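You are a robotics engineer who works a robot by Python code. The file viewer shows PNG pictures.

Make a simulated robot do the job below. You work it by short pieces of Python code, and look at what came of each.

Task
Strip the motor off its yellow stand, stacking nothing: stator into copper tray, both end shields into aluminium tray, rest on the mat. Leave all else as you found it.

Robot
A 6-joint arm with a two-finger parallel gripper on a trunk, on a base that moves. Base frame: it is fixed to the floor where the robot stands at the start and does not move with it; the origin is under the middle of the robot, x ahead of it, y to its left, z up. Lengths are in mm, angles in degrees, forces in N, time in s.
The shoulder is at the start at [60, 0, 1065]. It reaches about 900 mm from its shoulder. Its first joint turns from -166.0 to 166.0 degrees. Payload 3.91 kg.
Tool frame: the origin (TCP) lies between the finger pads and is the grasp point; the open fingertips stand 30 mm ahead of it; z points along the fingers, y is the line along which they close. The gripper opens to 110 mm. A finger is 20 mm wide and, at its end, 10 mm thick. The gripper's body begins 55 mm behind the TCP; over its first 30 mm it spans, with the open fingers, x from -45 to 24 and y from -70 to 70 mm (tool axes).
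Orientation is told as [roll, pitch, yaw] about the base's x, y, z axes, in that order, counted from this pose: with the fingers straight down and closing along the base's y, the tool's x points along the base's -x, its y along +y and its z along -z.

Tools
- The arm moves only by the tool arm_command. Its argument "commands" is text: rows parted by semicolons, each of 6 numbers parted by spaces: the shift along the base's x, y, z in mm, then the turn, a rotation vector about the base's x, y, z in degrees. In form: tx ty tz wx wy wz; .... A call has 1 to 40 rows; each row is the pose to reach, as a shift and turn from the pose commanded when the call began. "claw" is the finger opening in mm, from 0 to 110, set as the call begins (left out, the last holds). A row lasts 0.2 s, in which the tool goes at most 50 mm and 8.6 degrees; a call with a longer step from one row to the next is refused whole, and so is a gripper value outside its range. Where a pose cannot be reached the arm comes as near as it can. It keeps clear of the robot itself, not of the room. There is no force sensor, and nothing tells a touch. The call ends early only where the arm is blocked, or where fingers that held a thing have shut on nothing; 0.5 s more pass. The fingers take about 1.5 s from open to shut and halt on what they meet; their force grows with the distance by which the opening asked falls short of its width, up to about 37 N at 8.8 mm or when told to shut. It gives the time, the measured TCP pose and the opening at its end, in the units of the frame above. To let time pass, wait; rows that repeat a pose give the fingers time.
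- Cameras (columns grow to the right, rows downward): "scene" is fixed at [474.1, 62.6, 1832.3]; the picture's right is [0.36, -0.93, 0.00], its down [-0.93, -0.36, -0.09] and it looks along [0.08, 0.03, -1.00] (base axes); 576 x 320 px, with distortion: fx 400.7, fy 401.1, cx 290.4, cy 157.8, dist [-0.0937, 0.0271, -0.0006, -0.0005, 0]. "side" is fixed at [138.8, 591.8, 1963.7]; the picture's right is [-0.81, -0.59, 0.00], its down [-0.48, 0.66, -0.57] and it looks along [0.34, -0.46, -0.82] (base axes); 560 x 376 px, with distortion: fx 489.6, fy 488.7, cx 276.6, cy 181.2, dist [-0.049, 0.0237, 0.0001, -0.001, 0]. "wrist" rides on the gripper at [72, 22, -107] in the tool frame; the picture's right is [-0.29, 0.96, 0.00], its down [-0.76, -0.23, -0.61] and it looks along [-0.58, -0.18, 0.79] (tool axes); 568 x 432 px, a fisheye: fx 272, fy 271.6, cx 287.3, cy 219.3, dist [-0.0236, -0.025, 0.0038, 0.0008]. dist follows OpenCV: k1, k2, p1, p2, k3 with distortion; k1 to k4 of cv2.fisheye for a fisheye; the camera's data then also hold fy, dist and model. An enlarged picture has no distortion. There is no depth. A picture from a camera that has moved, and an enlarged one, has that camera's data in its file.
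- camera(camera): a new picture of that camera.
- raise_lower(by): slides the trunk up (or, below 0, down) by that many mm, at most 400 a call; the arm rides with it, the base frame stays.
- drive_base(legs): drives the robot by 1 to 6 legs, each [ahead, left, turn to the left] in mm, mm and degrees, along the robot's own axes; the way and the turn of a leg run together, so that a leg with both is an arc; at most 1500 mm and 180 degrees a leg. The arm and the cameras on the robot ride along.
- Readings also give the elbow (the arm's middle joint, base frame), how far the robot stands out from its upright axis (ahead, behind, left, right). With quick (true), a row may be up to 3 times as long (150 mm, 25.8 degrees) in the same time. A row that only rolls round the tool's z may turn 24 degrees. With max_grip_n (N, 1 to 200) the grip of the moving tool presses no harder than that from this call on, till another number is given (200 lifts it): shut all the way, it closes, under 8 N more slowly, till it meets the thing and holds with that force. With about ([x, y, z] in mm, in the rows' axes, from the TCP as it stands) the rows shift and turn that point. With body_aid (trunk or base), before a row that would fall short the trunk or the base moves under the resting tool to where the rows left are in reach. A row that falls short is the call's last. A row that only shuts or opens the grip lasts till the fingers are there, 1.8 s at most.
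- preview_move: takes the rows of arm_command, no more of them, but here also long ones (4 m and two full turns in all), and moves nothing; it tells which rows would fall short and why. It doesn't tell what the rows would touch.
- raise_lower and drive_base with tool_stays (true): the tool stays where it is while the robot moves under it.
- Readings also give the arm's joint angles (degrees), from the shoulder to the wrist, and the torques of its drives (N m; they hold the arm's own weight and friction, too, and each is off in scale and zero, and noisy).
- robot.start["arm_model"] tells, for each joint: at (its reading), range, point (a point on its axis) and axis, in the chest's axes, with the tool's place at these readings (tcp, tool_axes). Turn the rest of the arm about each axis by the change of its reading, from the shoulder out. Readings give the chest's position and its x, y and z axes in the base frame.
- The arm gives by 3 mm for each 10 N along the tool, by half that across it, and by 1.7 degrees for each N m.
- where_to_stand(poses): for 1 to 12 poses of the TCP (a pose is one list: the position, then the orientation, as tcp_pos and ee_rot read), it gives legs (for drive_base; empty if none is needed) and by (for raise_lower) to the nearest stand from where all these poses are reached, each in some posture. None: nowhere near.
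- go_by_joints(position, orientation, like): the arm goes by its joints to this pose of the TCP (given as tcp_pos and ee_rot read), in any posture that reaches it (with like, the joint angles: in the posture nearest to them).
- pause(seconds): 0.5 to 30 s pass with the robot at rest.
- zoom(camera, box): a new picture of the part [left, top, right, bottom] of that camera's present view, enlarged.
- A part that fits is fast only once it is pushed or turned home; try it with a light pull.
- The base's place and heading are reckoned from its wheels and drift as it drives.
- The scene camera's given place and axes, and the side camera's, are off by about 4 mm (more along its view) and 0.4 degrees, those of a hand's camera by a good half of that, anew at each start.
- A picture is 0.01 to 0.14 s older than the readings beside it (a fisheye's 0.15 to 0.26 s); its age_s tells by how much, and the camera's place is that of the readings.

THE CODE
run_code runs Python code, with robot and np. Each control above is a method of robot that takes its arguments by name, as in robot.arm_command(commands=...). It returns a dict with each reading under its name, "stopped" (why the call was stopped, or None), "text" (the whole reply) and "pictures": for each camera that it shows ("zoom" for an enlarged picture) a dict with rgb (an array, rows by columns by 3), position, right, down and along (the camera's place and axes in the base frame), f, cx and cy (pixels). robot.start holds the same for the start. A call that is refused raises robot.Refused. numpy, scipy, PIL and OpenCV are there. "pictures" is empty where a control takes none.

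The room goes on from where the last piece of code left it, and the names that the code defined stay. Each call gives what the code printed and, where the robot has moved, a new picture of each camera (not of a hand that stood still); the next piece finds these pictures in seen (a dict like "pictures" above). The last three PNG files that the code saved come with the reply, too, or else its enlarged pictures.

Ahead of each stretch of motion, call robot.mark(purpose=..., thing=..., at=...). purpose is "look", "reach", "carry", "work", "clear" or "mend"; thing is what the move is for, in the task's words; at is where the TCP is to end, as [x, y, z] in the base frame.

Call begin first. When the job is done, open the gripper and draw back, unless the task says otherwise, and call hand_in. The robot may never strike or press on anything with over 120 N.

Request:
begin()

```text
The code runs in /workdir/runs/start0.
time: 0.0
tcp_pos: [369.7, -290.9, 1114.3]
ee_rot: [0.0, 0.0, 0.0]
grip_width: 110.0
joint angles: [43.4, 20.8, 0.0, 80.7, 0.0, 78.5, -43.4]
joint torques: [0.34, -12.56, -0.1, -7.09, -0.05, 0.08, 0.0]
elbow: [133.2, -69.0, 1415.6]
trunk travel left (down, up): [-505.0, 85.0]
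robot x, y, heading: [-2.0, 0.1, -0.3]
stands out: [423.0, 296.0, 296.0, 362.0]
chest position: [-0.4, -0.4, 1064.5]
chest axes: [[1.0, 0.0, -0.0003], [0.0, 1.0, 0.0001], [0.0003, -0.0001, 1.0]]
at 0 s; pictures: scene, wrist, side
```

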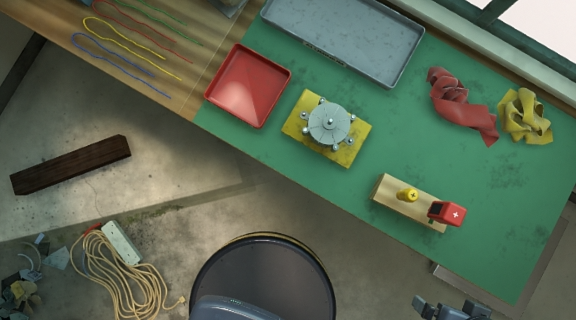

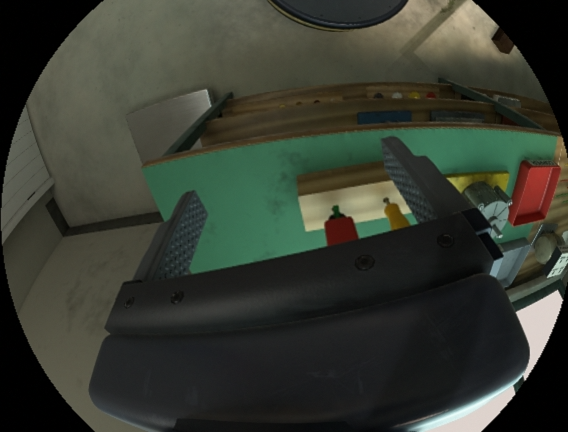

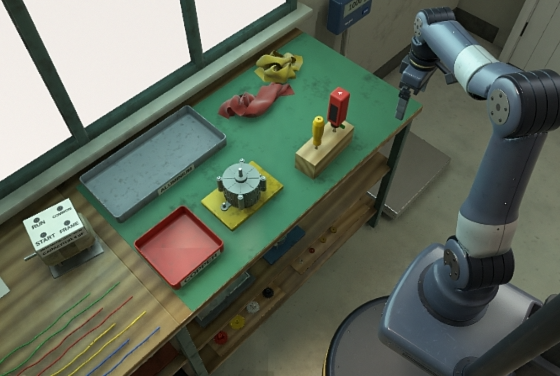

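```python
from PIL import Image
print(robot.start.keys())
print(robot.start["arm_model"])
print(robot.start['text'])
def Z(cam, box, name):
    r = robot.zoom(camera=cam, box=box)
    p = r['pictures']['zoom']
    Image.fromarray(p['rgb']).save(name)
    print(name, p['rgb'].shape, {k:v for k,v in p.items() if k!='rgb'})
    return p
z1=Z('scene',[275,80,380,175],'a.png')
z2=Z('side',[195,145,295,235],'b.png')
z3=Z('side',[280,75,380,185],'c.png')
```

```text
dict_keys(['stopped', 'text', 'time', 'tcp_pos', 'ee_rot', 'grip_width', 'joint angles', 'joint torques', 'elbow', 'trunk travel left (down, up)', 'robot x, y, heading', 'stands out', 'chest position', 'chest axes', 'pictures', 'arm_model'])
{'at': [43.4, 20.75, 0.0, 80.72, 0.0, 78.52, -43.4], 'range': [[-164.0, 164.0], [-84.0, 118.0], [0.0, 0.0], [2.0, 152.0], [-164.0, 164.0], [-115.0, 115.0], [-172.0, 172.0]], 'point': [[59.7, 0.1, -165.4], [59.6, 0.1, 0.2], [87.7, -26.4, 102.3], [132.8, -69.1, 351.2], [205.1, -137.4, 300.5], [367.8, -291.3, 255.1], [367.8, -291.3, 185.1]], 'axis': [[0.0003, -0.0001, -1.0], [0.687, 0.7266, 0.0001], [0.0, 0.0, 0.0], [0.687, 0.7266, 0.0001], [0.7121, -0.6733, -0.1987], [0.687, 0.7266, 0.0001], [0.0003, -0.0002, -1.0]], 'slides': [False, False, False, False, False, False, False], 'tcp': [367.9, -291.3, 50.1], 'tool_axes': [[-1.0, 0.0, -0.0003], [0.0, 1.0, -0.0002], [0.0003, -0.0002, -1.0]]}
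time: 0.0
tcp_pos: [369.7, -290.9, 1114.3]
ee_rot: [0.0, 0.0, 0.0]
grip_width: 110.0
joint angles: [43.4, 20.8, 0.0, 80.7, 0.0, 78.5, -43.4]
joint torques: [0.34, -12.56, -0.1, -7.09, -0.05, 0.08, 0.0]
elbow: [133.2, -69.0, 1415.6]
trunk travel left (down, up): [-505.0, 85.0]
robot x, y, heading: [-2.0, 0.1, -0.3]
stands out: [423.0, 296.0, 296.0, 362.0]
chest position: [-0.4, -0.4, 1064.5]
chest axes: [[1.0, 0.0, -0.0003], [0.0, 1.0, 0.0001], [0.0003, -0.0001, 1.0]]
a.png (320, 576, 3) {'position': array([ 474.1,   62.6, 1832.3]), 'right': array([ 0.3641, -0.9314,  0.    ]), 'down': array([-0.9277, -0.3627, -0.0885]), 'along': array([ 0.0824,  0.0322, -0.9961]), 'f': 1340.9, 'cx': 162.6, 'cy': 262.1, 'age_s': 0.121}
b.png (375, 560, 3) {'position': array([ 138.8,  591.8, 1963.7]), 'right': array([-0.8072, -0.5903,  0.    ]), 'down': array([-0.4843,  0.6622, -0.5718]), 'along': array([ 0.3376, -0.4615, -0.8204]), 'f': 2037.2, 'cx': 411.5, 'cy': 150.9, 'age_s': 0.107}
c.png (375, 560, 3) {'position': array([ 138.8,  591.8, 1963.7]), 'right': array([-0.8072, -0.5903,  0.    ]), 'down': array([-0.4843,  0.6622, -0.5718]), 'along': array([ 0.3376, -0.4615, -0.8204]), 'f': 1660.5, 'cx': 97.9, 'cy': 362.5, 'age_s': 0.107}
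at 0 s; pictures: a.png, b.png, c.png
```

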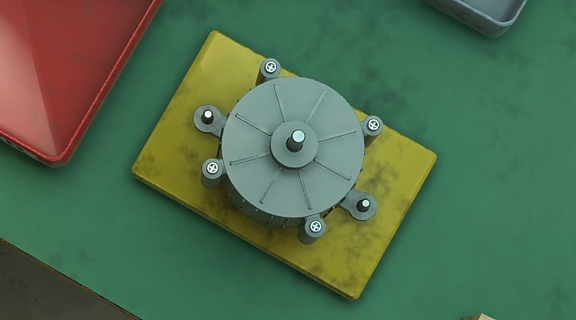

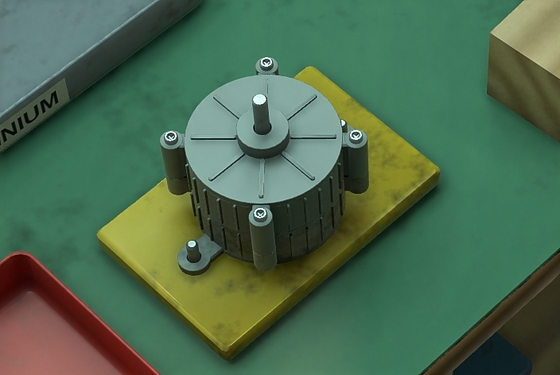

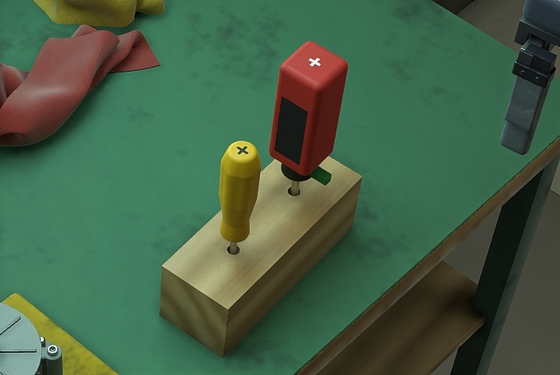

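```python
z4=Z('scene',[365,165,475,240],'a.png')
z5=Z('side',[305,80,365,150],'b.png')
z6=Z('wrist',[290,170,430,260],'c.png')
```

```text
a.png (320, 576, 3) {'position': array([ 474.1,   62.6, 1832.3]), 'right': array([ 0.3641, -0.9314,  0.    ]), 'down': array([-0.9277, -0.3627, -0.0885]), 'along': array([ 0.0824,  0.0322, -0.9961]), 'f': 1665.8, 'cx': -261.0, 'cy': -30.0, 'age_s': 0.121}
b.png (375, 560, 3) {'position': array([ 138.8,  591.8, 1963.7]), 'right': array([-0.8072, -0.5903,  0.    ]), 'down': array([-0.4843,  0.6622, -0.5718]), 'along': array([ 0.3376, -0.4615, -0.8204]), 'f': 2606.3, 'cx': -32.1, 'cy': 541.9, 'age_s': 0.107}
c.png (568, 568, 3) {'position': array([ 296.6, -269.8, 1220.3]), 'right': array([ 2.904e-01,  9.569e-01, -6.000e-04]), 'down': array([ 0.76  , -0.2303,  0.6079]), 'along': array([ 0.5815, -0.177 , -0.7941]), 'f': 974.0, 'cx': -10.0, 'cy': 301.8, 'age_s': 0.199}
at 0 s; pictures: a.png, b.png, c.png
```

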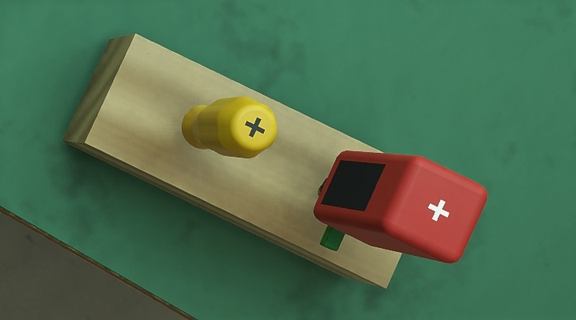

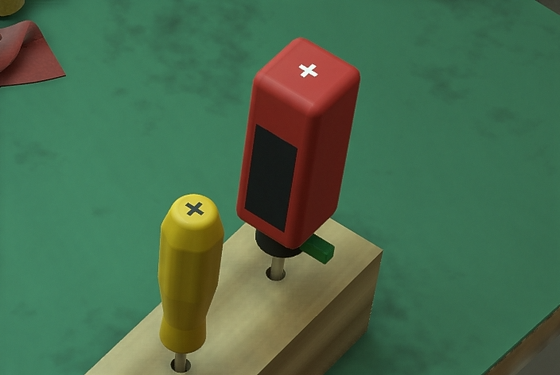

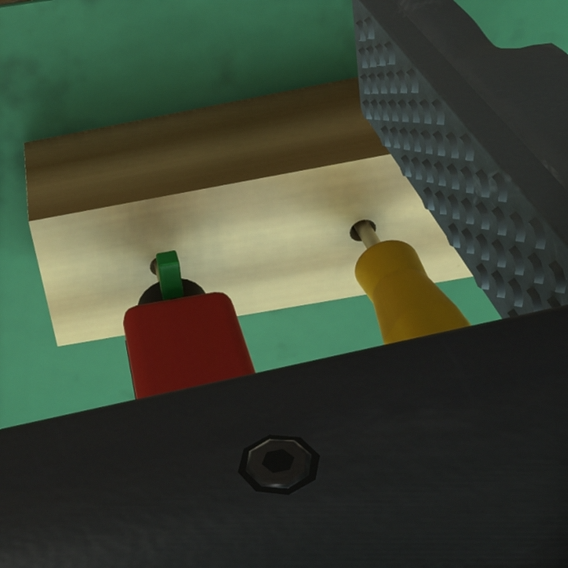

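```python
z7=Z('side',[70,95,240,230],'a.png')
z8=Z('side',[120,195,240,300],'b.png')
z9=Z('side',[0,180,150,300],'c.png')
```

```text
a.png (375, 560, 3) {'position': array([ 138.8,  591.8, 1963.7]), 'right': array([-0.8072, -0.5903,  0.    ]), 'down': array([-0.4843,  0.6622, -0.5718]), 'along': array([ 0.3376, -0.4615, -0.8204]), 'f': 1348.4, 'cx': 617.2, 'cy': 239.8, 'age_s': 0.107}
b.png (375, 560, 3) {'position': array([ 138.8,  591.8, 1963.7]), 'right': array([-0.8072, -0.5903,  0.    ]), 'down': array([-0.4843,  0.6622, -0.5718]), 'along': array([ 0.3376, -0.4615, -0.8204]), 'f': 1733.4, 'cx': 623.6, 'cy': -48.9, 'age_s': 0.107}
c.png (375, 560, 3) {'position': array([ 138.8,  591.8, 1963.7]), 'right': array([-0.8072, -0.5903,  0.    ]), 'down': array([-0.4843,  0.6622, -0.5718]), 'along': array([ 0.3376, -0.4615, -0.8204]), 'f': 1507.4, 'cx': 907.0, 'cy': 3.8, 'age_s': 0.107}
at 0 s; pictures: a.png, b.png, c.png
```

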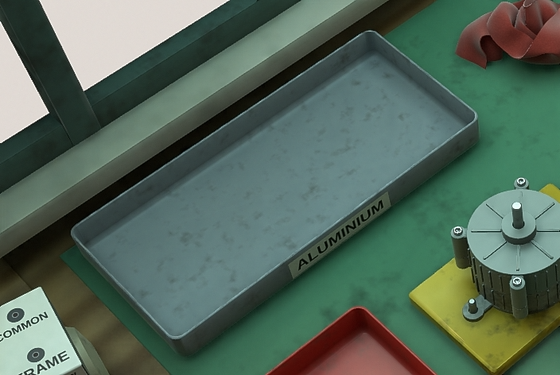

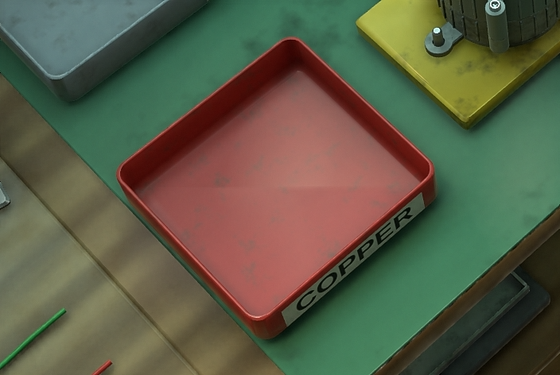

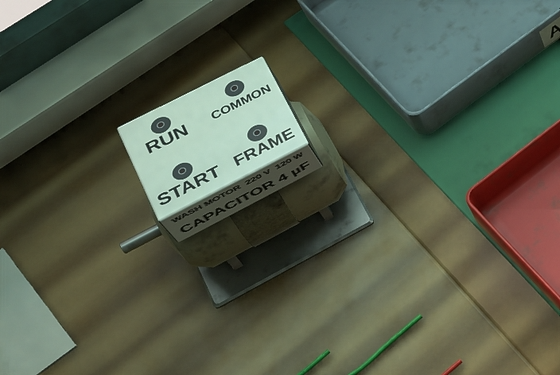

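```python
import cv2
np.set_printoptions(precision=1, suppress=True)
def ray(p,u,v):
    if 'dist' in p and p.get('dist') is not None:
        K=np.array([[p['f'],0,p['cx']],[0,p.get('fy',p['f']),p['cy']],[0,0,1.]])
        pt=np.array([[[u,v]]],float)
        if 'fish' in str(p.get('model')):
            x,y=cv2.fisheye.undistortPoints(pt,K,np.array(p['dist'],float))[0,0]
        else:
            x,y=cv2.undistortPoints(pt,K,np.array(p['dist'],float))[0,0]
    else:
        x=(u-p['cx'])/p['f']; y=(v-p['cy'])/p['f']
    d=np.array(p['along'])+x*np.array(p['right'])+y*np.array(p['down'])
    return np.array(p['position'],float), d/np.linalg.norm(d)
def tri(*obs):
    A=np.zeros((3,3));b=np.zeros(3);rs=[]
    for p,u,v in obs:
        o,d=ray(p,u,v);M=np.eye(3)-np.outer(d,d);A+=M;b+=M@o;rs.append((o,M))
    X=np.linalg.solve(A,b)
    return X,np.array([np.linalg.norm(M@(X-o)) for o,M in rs])
def onz(p,u,v,z):
    o,d=ray(p,u,v);return o+d*(z-o[2])/d[2]
def proj(p,X):
    X=np.atleast_2d(np.array(X,float))-np.array(p['position'])
    c=np.stack([X@p['right'],X@p['down'],X@p['along']],1)
    if 'dist' in p and p.get('dist') is not None:
        K=np.array([[p['f'],0,p['cx']],[0,p.get('fy',p['f']),p['cy']],[0,0,1.]])
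        if 'fish' in str(p.get('model')):
            uv=cv2.fisheye.projectPoints(c[None],np.zeros(3),np.zeros(3),K,np.array(p['dist'],float))[0][0]
        else:
            uv=cv2.projectPoints(c,np.zeros(3),np.zeros(3),K,np.array(p['dist'],float))[0][:,0]
    else:
        uv=np.stack([p['cx']+p['f']*c[:,0]/c[:,2],p['cy']+p['f']*c[:,1]/c[:,2]],1)
    return uv.squeeze()
S0=robot.start['pictures']
print({k:v for k,v in S0['wrist'].items() if k!='rgb'})
for n,a,b in [('scrA',(271,67),(171,137)),('scrB',(373,124),(266,63)),('scrC',(315,227),(355,136)),('scrD',(212,168),(260,213)),('shaft',(298,136),(260,99)),('pin1',(207,114),(192,244)),('pin2',(365,203),(343,123)),
   ('st1',(215,30),(97,236)),('st2',(438,154),(311,66)),('st3',(357,298),(440,169)),('st4',(132,171),(226,353))]:
    print(n,*tri((z1,*a),(z2,*b)))
print('red top',*tri((z4,438,210),(z5,308,70)))
print('yel top',*tri((z4,255,127),(z5,194,208)))
print('green',*tri((z4,328,247),(z5,329,252),(z6,167,262)))
print('blk',*tri((z4,135,34),(z3,162,265)))
print('blk',*tri((z4,85,144),(z3,229,308)))
print('blk',*tri((z4,387,288),(z3,362,176),(z6,29,220)))
print('holeY',*tri((z3,233,249),(z6,363,230)))
print('holeR',*tri((z5,275,272),(z6,163,266)))
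```

```text
{'position': array([ 296.6, -269.8, 1220.3]), 'right': array([ 0.3,  1. , -0. ]), 'down': array([ 0.8, -0.2,  0.6]), 'along': array([ 0.6, -0.2, -0.8]), 'f': 272.0, 'cx': 287.3, 'cy': 219.3, 'fy': 271.6, 'dist': array([-0., -0.,  0.,  0.]), 'model': 'fisheye', 'age_s': 0.199}
scrA [710.2  72.1 893.3] [0.4 0.4]
scrB [697.6 -10.  894.7] [0.2 0.2]
scrC [614.2   2.4 895. ] [0.6 0.6]
scrD [626.7  84.9 895.3] [0.3 0.3]
shaft [661.6  37.5 935.8] [0.2 0.2]
pin1 [672.1 104.3 841.4] [0.2 0.2]
pin2 [651.5 -29.8 842.8] [0.4 0.4]
st1 [742.2 123.7 810.7] [0.2 0.2]
st2 [712.3 -71.1 815.4] [0.4 0.4]
st3 [586.  -51.9 818. ] [0.3 0.3]
st4 [615.2 143.  812.8] [0.1 0.1]
red top [ 554.4 -263.1 1032.7] [0.2 0.2]
yel top [ 563.2 -177.6 1001.7] [0. 0.]
green [ 526.8 -266.2  908.9] [2.3 2.  1.4]
blk [ 601.8 -131.8  875.5] [0.1 0.1]
blk [ 532.1 -126.9  876.1] [0.2 0.2]
blk [ 519.1 -319.2  867.6] [1.4 2.  1.4]
holeY [ 564.3 -183.9  869.9] [1.5 1.5]
holeR [ 558.5 -269.6  868.9] [1.3 1.3]
at 0 s; pictures: none, as the robot has not moved
```

```python
def Z2(cam, box, name, s=2):
    r = robot.zoom(camera=cam, box=box)
    p = r['pictures']['zoom']
    im=Image.fromarray(p['rgb']); im.resize((im.width*s,im.height*s),Image.LANCZOS).save(name)
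    return p
m1=Z2('side',[212,155,272,215],'a.png')
m2=Z2('scene',[298,93,362,157],'b.png')
m3=Z2('wrist',[450,165,530,245],'c.png')
```

```text
at 0 s; pictures: a.png, b.png, c.png
```

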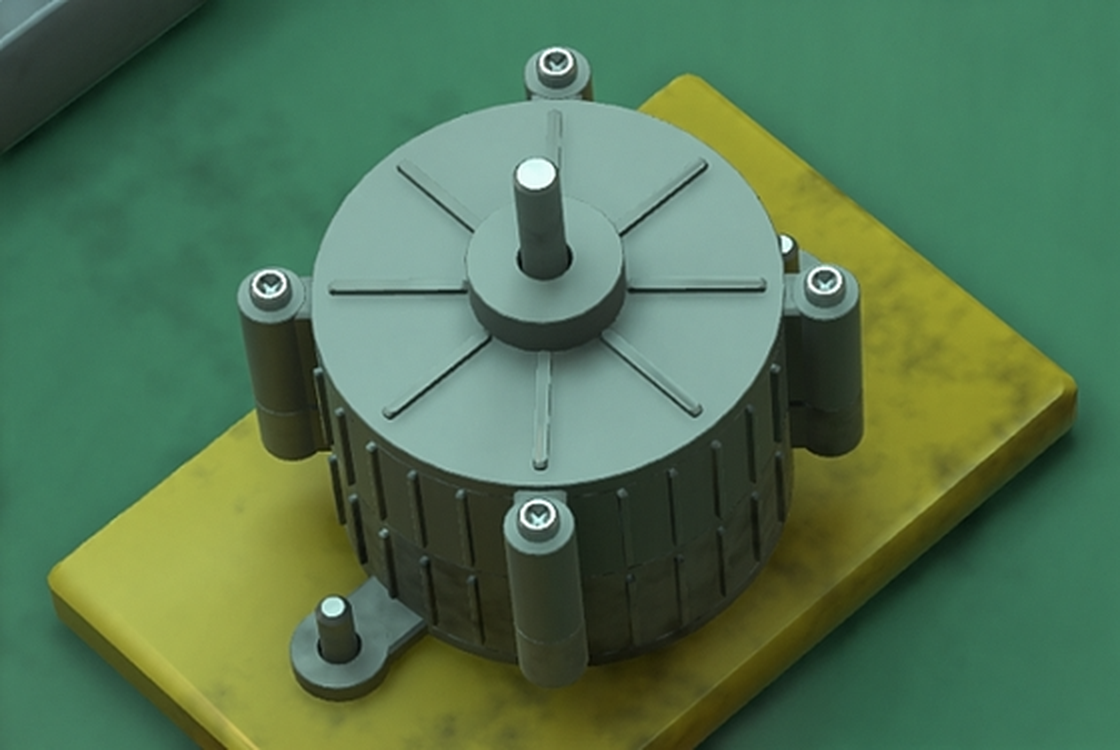

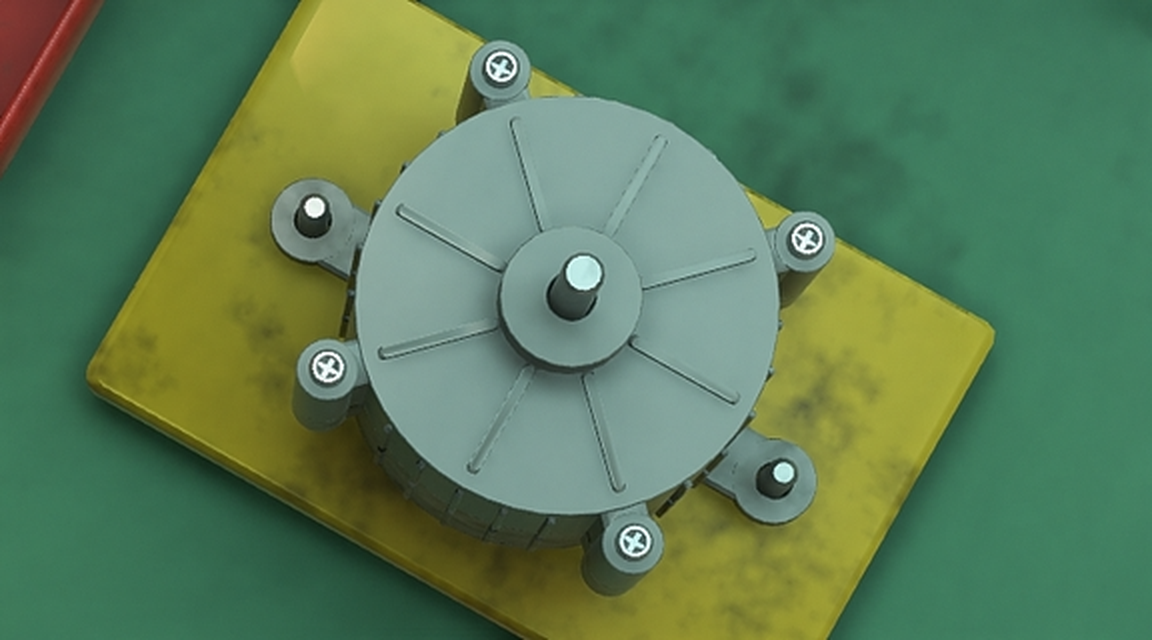

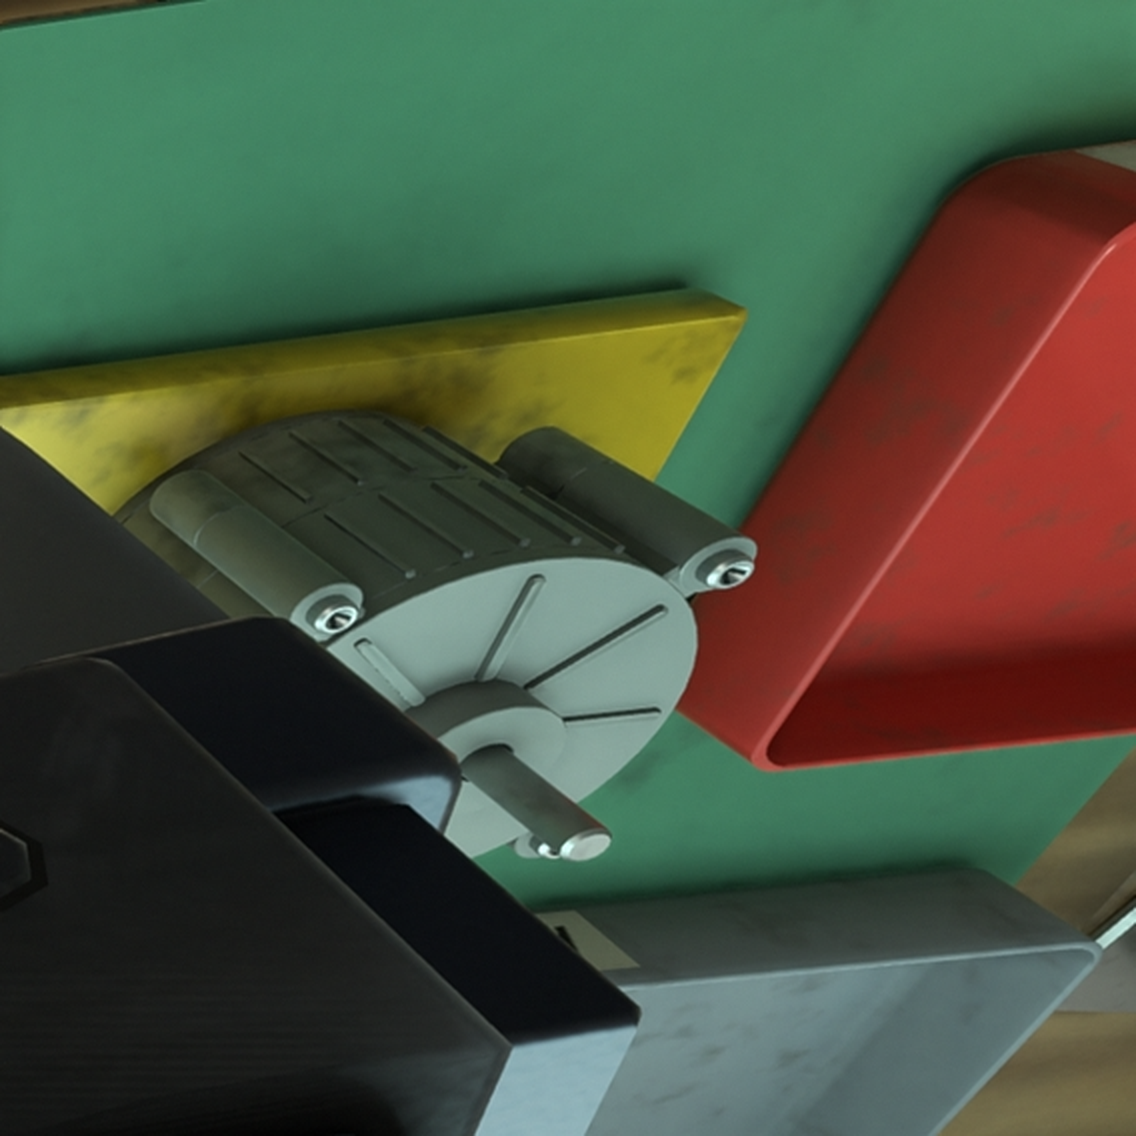

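```python
d1=Z2('side',[318,100,358,140],'a.png')
d2=Z2('scene',[420,190,472,235],'b.png')
d3=Z2('wrist',[312,195,368,251],'c.png')
```

```text
at 0 s; pictures: a.png, b.png, c.png
```

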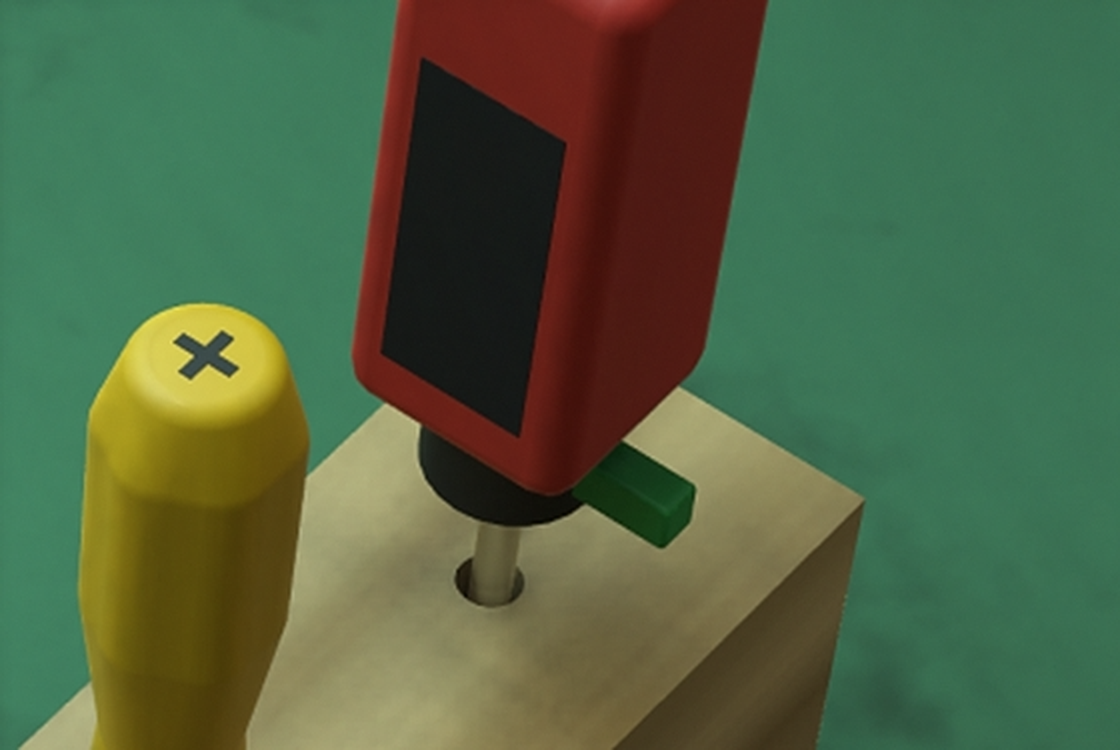

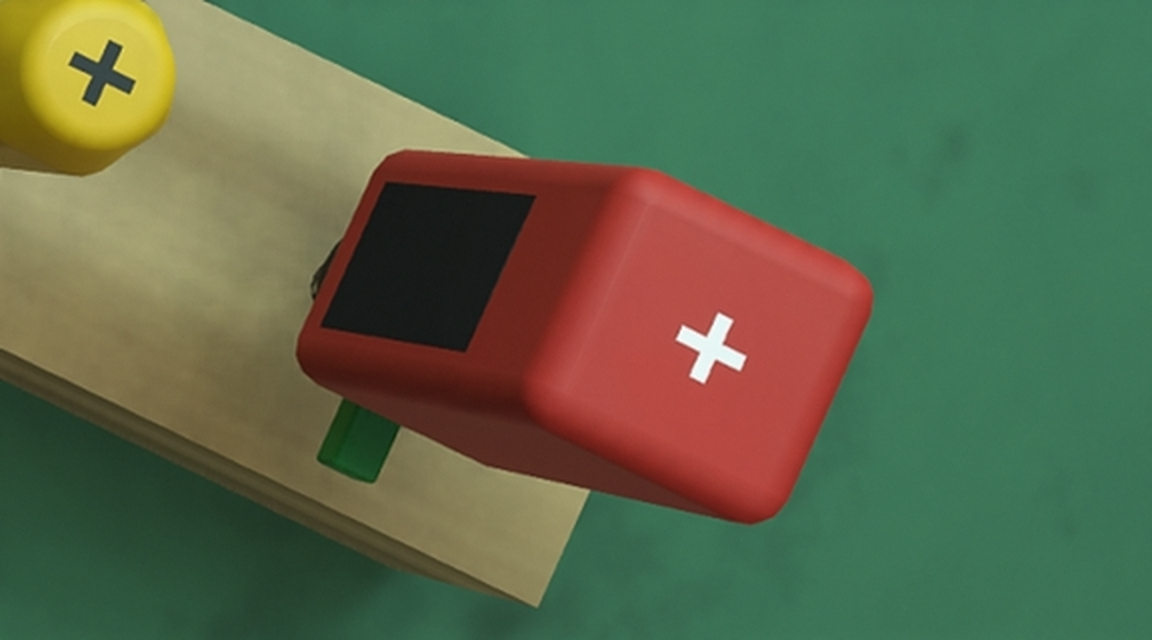

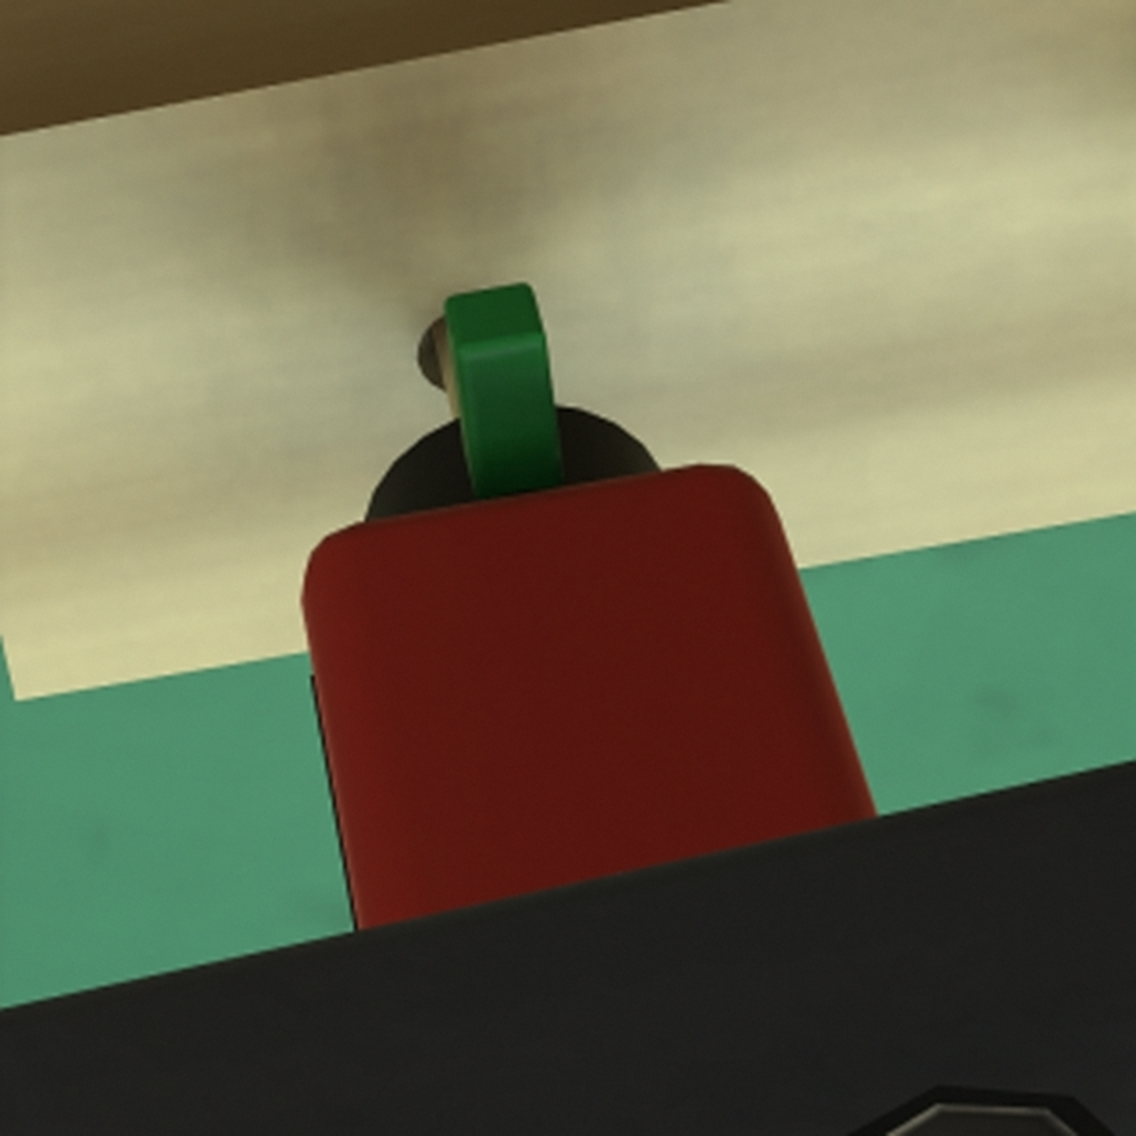

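```python
e1=Z2('side',[288,110,362,182],'a.png')
e2=Z2('scene',[368,168,470,238],'b.png')
e3=Z2('wrist',[290,150,410,250],'c.png')
```

```text
at 0 s; pictures: a.png, b.png, c.png
```

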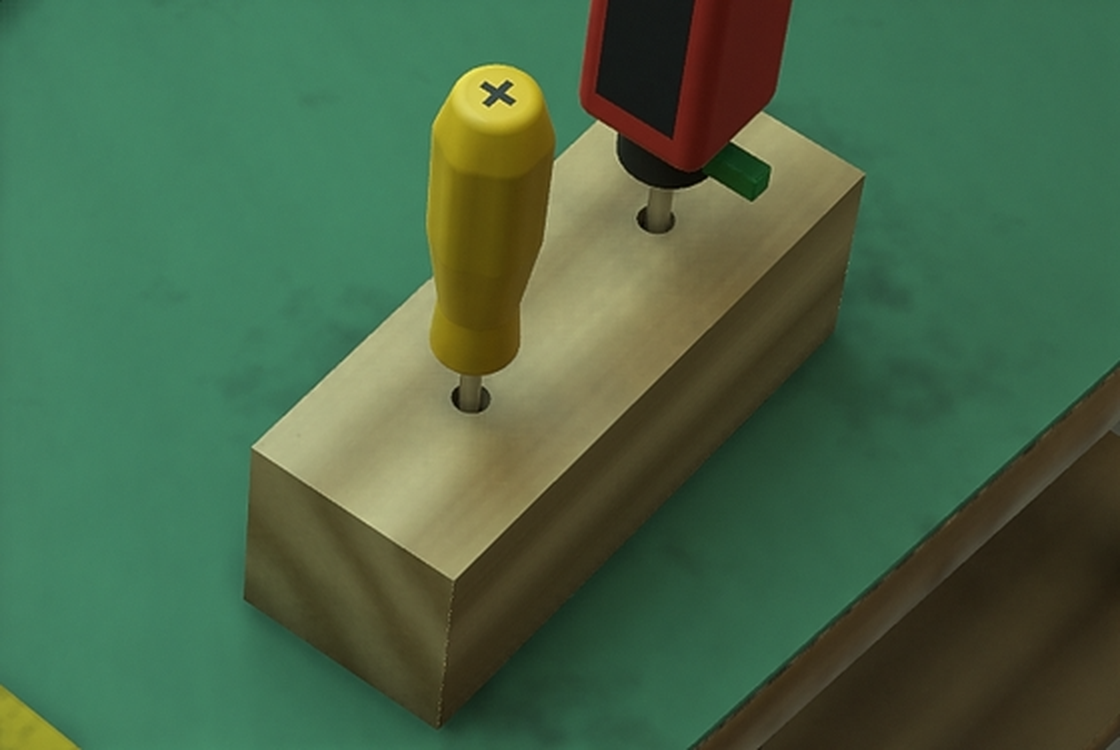

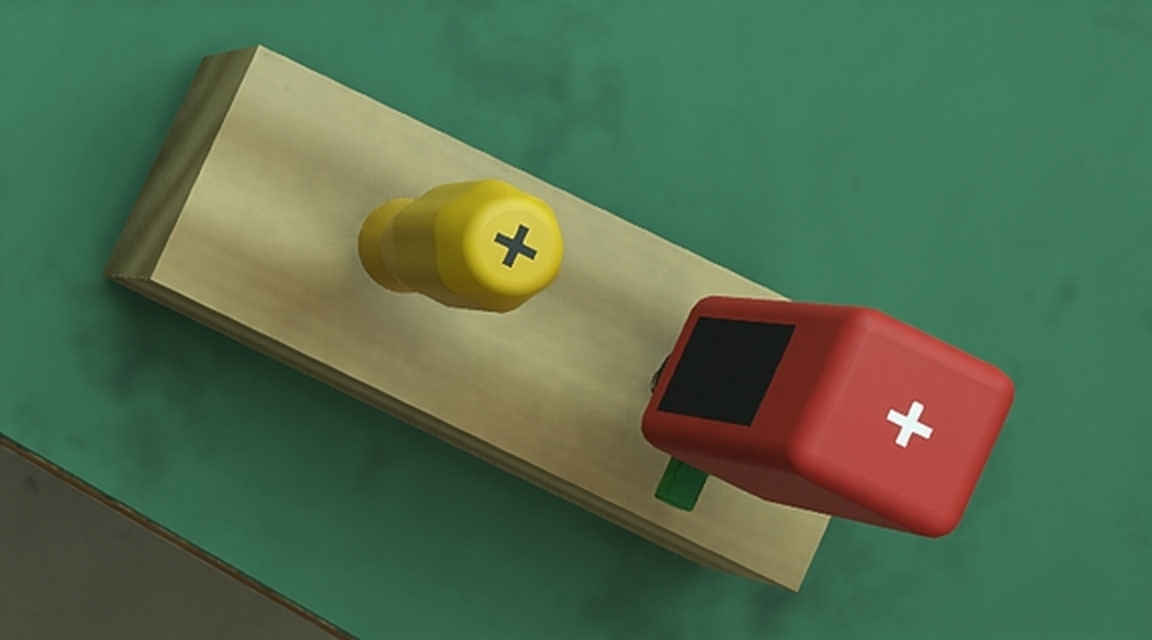

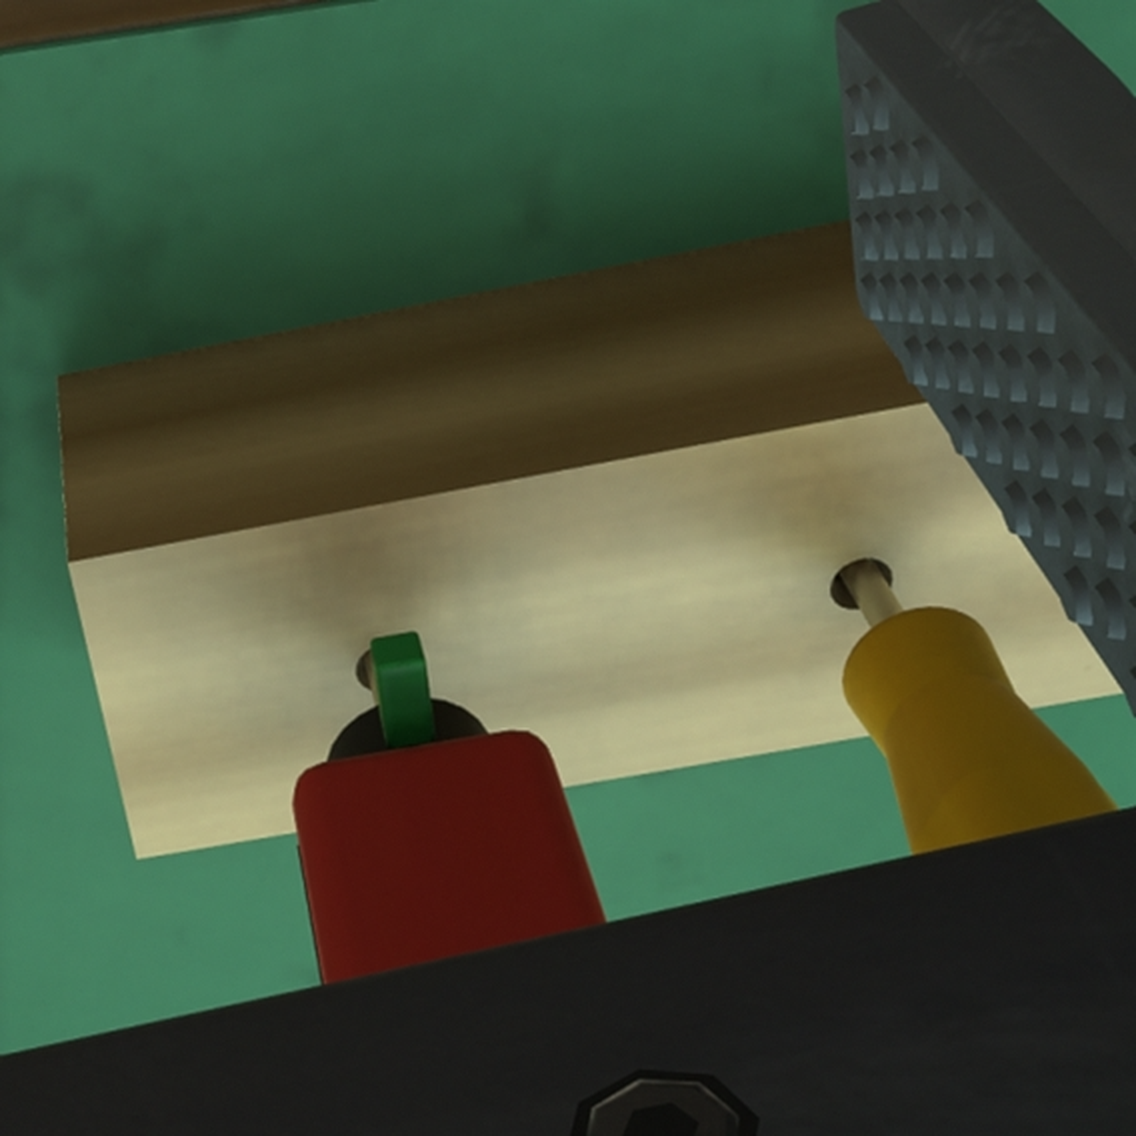

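```python
g1=Z2('side',[385,50,455,125],'a.png')
g2=Z2('scene',[405,280,505,320],'b.png')
g3=Z2('wrist',[120,110,260,230],'c.png')
```

```text
at 0 s; pictures: a.png, b.png, c.png
```

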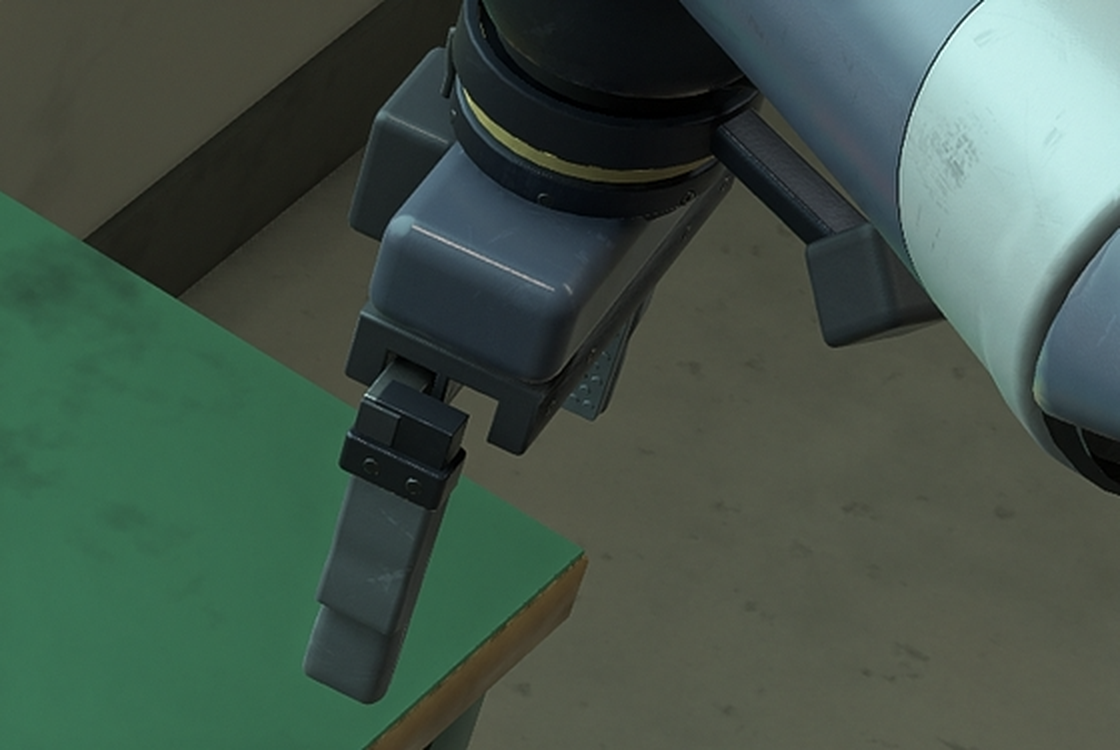

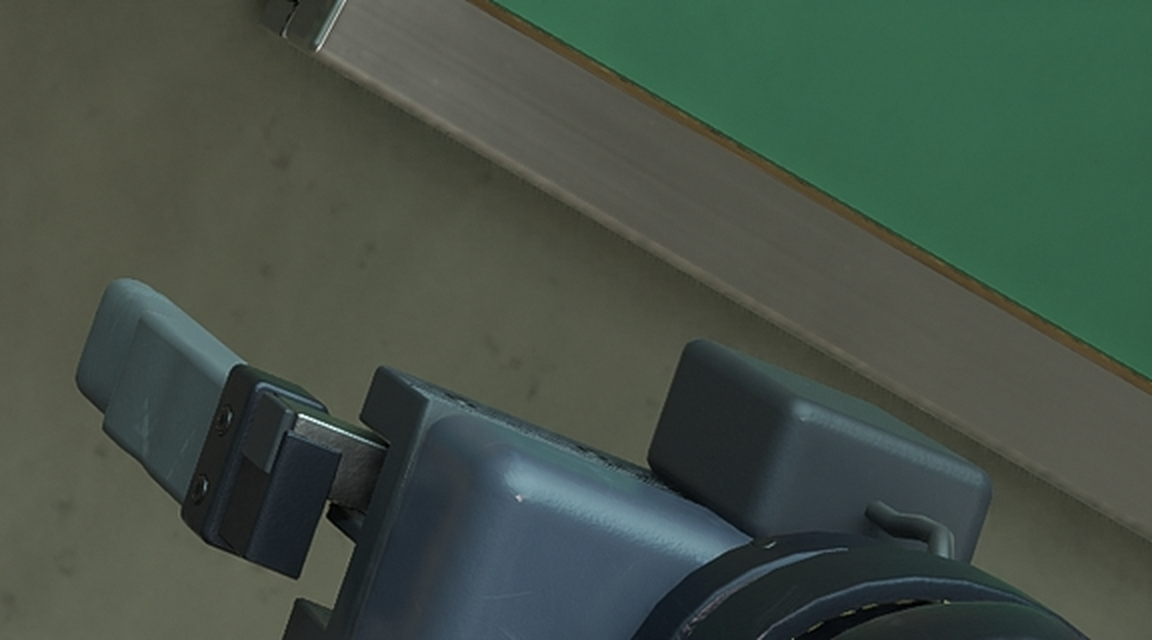

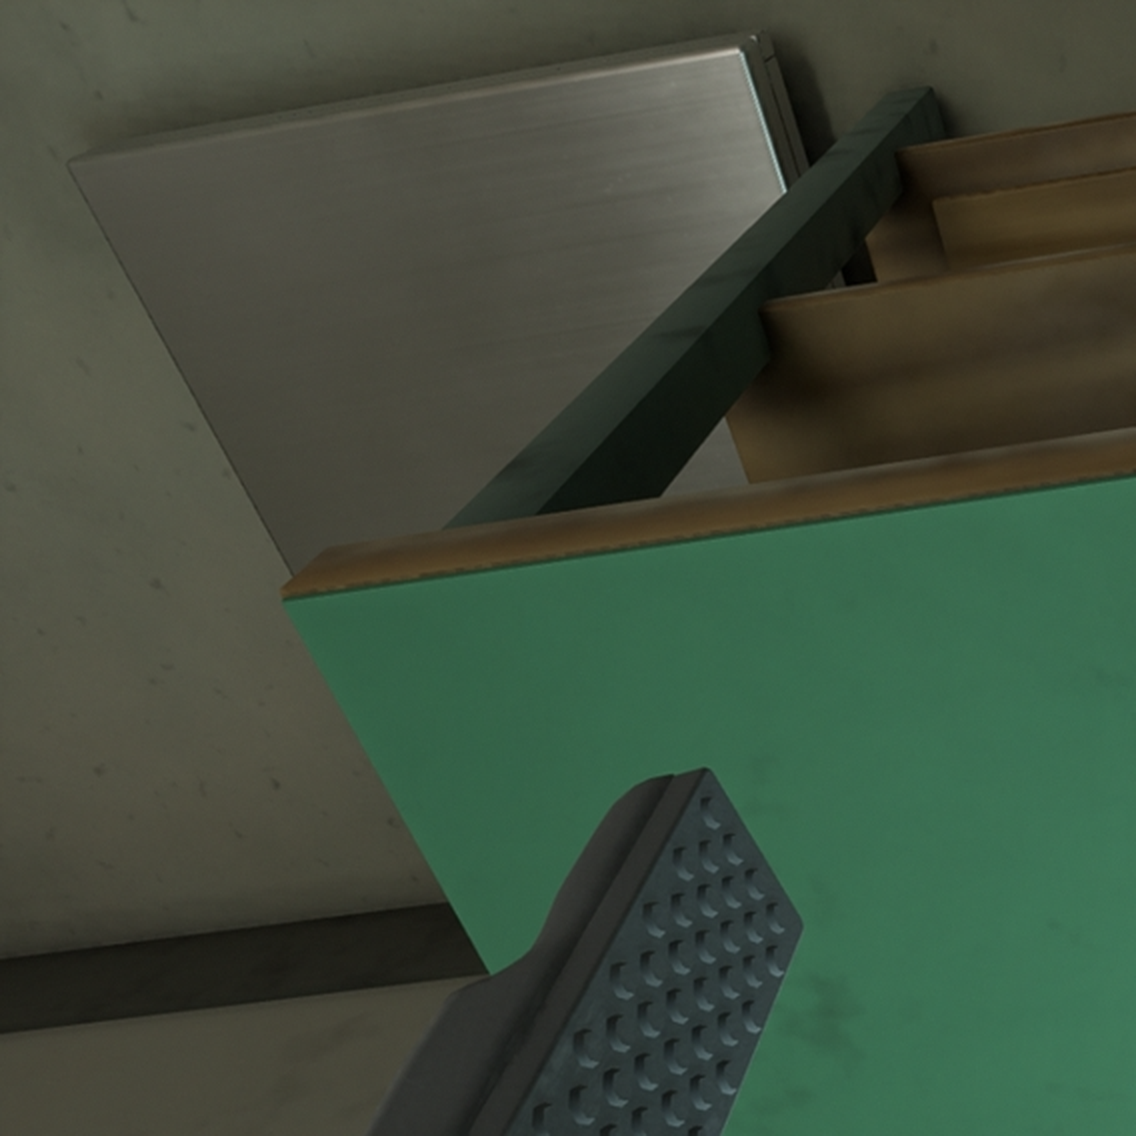

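```python
from scipy.spatial.transform import Rotation as Rot
from scipy.optimize import least_squares
np.set_printoptions(precision=2, suppress=True)
R0=np.diag([-1.,1,-1])
def toolR(e): return Rot.from_euler('xyz',e,degrees=True).as_matrix()@R0
def camname(p):
    if np.allclose(p['position'],[474.1,62.6,1832.3],atol=.2): return 'scene'
    if np.allclose(p['position'],[138.8,591.8,1963.7],atol=.2): return 'side'
    return 'wrist'
def camR(p): return np.stack([p['right'],p['down'],p['along']],1)
def h(u,s=2): return (u+.5)/s-.5
POSES={0:(np.array(robot.start['tcp_pos']),toolR(robot.start['ee_rot']))}
OBS=[]  # name, pic, u, v, pose id, sigma px ; names starting with 'T_' live in the tool frame
def ob(p,pid,d,s=2,sig=0.8):
    for n,(u,v) in d.items(): OBS.append((n,{k:w for k,w in p.items() if k!='rgb'},h(u,s),h(v,s),pid,sig))
ob(m1,0,dict(A=(269,284),B=(555,62),C=(825,281),D=(538,514),shaft=(536,174),pin1=(333,607)))
ob(m2,0,dict(A=(501,67),B=(806,239),C=(634,542),D=(327,368),shaft=(584,273),pin1=(315,207),pin2=(784,472)))
ob(m3,0,dict(C=(338,619),D=(732,574),shaft=(586,845)),sig=1.2)
ob(e1,0,dict(b1=(252,447),b2=(453,580),b3=(865,175),b1l=(244,598),b2l=(439,729),b3l=(835,333),hY=(470.5,399),hR=(656,220),yel=(498,94)))
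ob(e2,0,dict(b1=(259,45),b2=(151,279),b3=(798,591),b1l=(203,58),b2l=(103,275),yel=(515,246),red=(909,424)))
ob(e3,0,dict(b3=(69,562),b3l=(58,377),b4=(136,858),hY=(861,584)))
ob(d1,0,dict(p1=(422,58),p2=(567,144),p3=(520,437),p4=(382,353),hR=(489,581),b3=(864,499),yel=(205,355)))
ob(d2,0,dict(p1=(537,196),p2=(466,352),p3=(321,327),p4=(386,182),red=(711,348),yel=(102,73),b3=(539,607)))
ob(z5,0,dict(red=(308,70.5)),s=1)
ob(g1,0,dict(mat1=(583,551),T_s1=(370,466),T_s2=(413,486)))
ob(g2,0,dict(T_s1=(225,418),T_s2=(200,489)))
ob(g3,0,dict(mat1=(284,602),T_fr1=(708,768),T_fr2=(804,924)),sig=1.5)
ob(e3,0,dict(T_fl1=(837,17),T_fl2=(860,303)),sig=2)
SAMEZ=[['A','B','C','D'],['b1','b2','b3','b4','hY','hR'],['b1l','b2l','b3l','mat1']]
VERT=[('b1','b1l'),('b2','b2l'),('b3','b3l')]
PRI={'T_fr1':([10,-55,30],[1,1,1.5]),'T_fr2':([-10,-55,30],[1,1,1.5]),'T_fl1':([10,55,30],[1,1,1.5]),'T_fl2':([-10,55,30],[1,1,1.5])}
PT={k:np.array(v[0],float) for k,v in PRI.items()}
PT.update(b4=np.array([588,-324,872.]),T_s1=np.array([-6,70,-35.]),T_s2=np.array([6,70,-35.]),hR=np.array([558,-269,872.]))
CAL={c:np.zeros(6) for c in ('scene','side','wrist')}; DP={}
EXTRA=[lambda P:[(P['T_s1'][0]+P['T_s2'][0])/2/0.4,(P['T_s1'][1]-P['T_s2'][1])/.3,(P['T_s1'][2]-P['T_s2'][2])/.3]]
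def rv(w): return Rot.from_rotvec(np.radians(w)).as_matrix()
def truepose(pid,DP_):
    t,R=POSES[pid]; d=DP_.get(pid,np.zeros(6)); return t+d[:3], rv(d[3:])@R
def fix(p,pid=None,CAL_=None,DP_=None):
    CAL_=CAL_ or CAL; DP_=DP if DP_ is None else DP_
    c=camname(p);d=CAL_[c];R=camR(p);o=np.array(p['position'],float)
    o=o+R@d[:3];R=R@rv(d[3:])
    if c=='wrist' and pid in DP_:
        t=POSES[pid][0];e=DP_[pid];Q=rv(e[3:]);o=t+e[:3]+Q@(o-t);R=Q@R
    q=dict(p);q.update(position=o,right=R[:,0],down=R[:,1],along=R[:,2]);return q
def BA(show=True):
    global CAL,DP
    names=sorted({o[0] for o in OBS});pids=sorted({o[4] for o in OBS})
    for n in names:
        if n not in PT:
            oo=[(fix(o[1]),o[2],o[3]) for o in OBS if o[0]==n]
            PT[n]=tri(*oo)[0]
    x0=np.concatenate([CAL[c] for c in CAL]+[DP.get(i,np.zeros(6)) for i in pids]+[PT[n] for n in names])
    def un(x):
        C={c:x[6*i:6*i+6] for i,c in enumerate(CAL)};D={k:x[18+6*i:24+6*i] for i,k in enumerate(pids)}
        b=18+6*len(pids);P={n:x[b+3*i:b+3*i+3] for i,n in enumerate(names)};return C,D,P
    def res(x):
        C,D,P=un(x);r=[];cache={}
        for n,p,u,v,pid,sig in OBS:
            key=(tuple(p['position']),pid,p['f'],p['cx'],p['cy'])
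            if key not in cache: cache[key]=fix(p,pid,C,D)
            X=P[n]
            if n.startswith('T_'):
                t,R=truepose(pid,D);X=t+R@X
            r+=list((proj(cache[key],X)-[u,v])/sig)
        for c in C: r+=list(C[c]/(np.array([4,4,6,.4,.4,.4])*(0.55 if c=='wrist' else 1)*0.8))
        for k in D: r+=list(D[k]/[.3,.3,.3,.04,.04,.04])
        for g in SAMEZ:
            zs=np.array([P[n][2] for n in g if n in P]);r+=list((zs-zs.mean())/.2)
        for a,b in VERT: r+=list((P[a]-P[b])[:2]/.2)
        for n,(m,s) in PRI.items():
            if n in P: r+=list((P[n]-m)/s)
        for f in EXTRA: r+=list(f(P))
        return np.array(r)
    s=least_squares(res,x0,loss='soft_l1',f_scale=2,max_nfev=25)
    CAL,DP,P=un(s.x);PT.update(P)
    cov=np.linalg.pinv(s.jac.T@s.jac);_,_,SD=un(np.sqrt(np.diag(cov)))
    r=s.fun[:2*len(OBS)].reshape(-1,2)
    print('rms',r.std(),[(o[0],camname(o[1]),o[4],np.round(e,1)) for o,e in zip(OBS,r) if np.abs(e).max()>2])
    for c in CAL: print(c,CAL[c])
    for n in names:
        if show is True or n in show: print(n,P[n],SD[n])
BA()
```

```text
rms 0.2666519925405103 []
scene [ 0.51  2.74 -4.97  0.01 -0.03 -0.03]
side [ 0.43  3.43 -0.09  0.12  0.1   0.08]
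wrist [0.54 0.98 2.78 0.14 0.02 0.03]
A [707.96  71.3  894.74] [1.77 1.6  2.12]
B [695.55 -11.73 894.75] [1.65 1.42 2.12]
C [612.16   0.57 894.75] [1.38 1.34 2.11]
D [624.58  83.66 894.76] [1.5  1.56 2.12]
T_fl1 [10.09 55.32 29.91] [0.69 0.7  1.28]
T_fl2 [-9.47 55.47 30.42] [0.77 0.69 1.24]
T_fr1 [ 10.01 -55.3   29.63] [0.66 0.79 1.2 ]
T_fr2 [ -9.27 -55.49  30.32] [0.75 0.78 1.18]
T_s1 [ -5.67  73.42 -48.52] [0.41 1.5  2.1 ]
T_s2 [  5.49  73.43 -48.54] [0.41 1.5  2.1 ]
b1 [ 600.52 -134.94  871.21] [1.33 1.09 2.13]
b1l [ 600.51 -134.97  801.91] [1.35 1.1  2.45]
b2 [ 530.98 -129.62  871.2 ] [1.14 1.05 2.13]
b2l [ 530.96 -129.67  801.9 ] [1.15 1.05 2.45]
b3 [ 516.06 -318.78  871.22] [1.01 0.99 2.13]
b3l [ 516.03 -318.75  801.85] [1.03 1.   2.45]
b4 [ 585.75 -324.49  871.21] [1.34 1.05 2.13]
hR [ 555.05 -269.28  871.21] [1.13 1.05 2.13]
hY [ 561.67 -184.45  871.19] [1.19 0.98 2.12]
mat1 [ 407.89 -590.61  801.89] [1.14 1.98 2.46]
p1 [ 567.95 -248.62  997.43] [1.04 1.14 2.  ]
p2 [ 541.94 -246.49  997.38] [0.96 1.13 2.02]
p3 [ 542.49 -246.53  933.9 ] [1.02 1.09 2.14]
p4 [ 568.32 -248.48  934.03] [1.09 1.1  2.14]
pin1 [670.62 102.7  840.18] [1.77 1.69 2.52]
pin2 [ 475.73   58.7  1812.53] [1.84 2.29 0.43]
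red [ 552.85 -267.97 1028.43] [0.98 1.21 2.1 ]
shaft [660.15  35.88 933.69] [1.52 1.44 2.07]
yel [ 561.34 -180.96  998.08] [1.02 1.11 1.97]
at 0 s; pictures: none, as the robot has not moved
```

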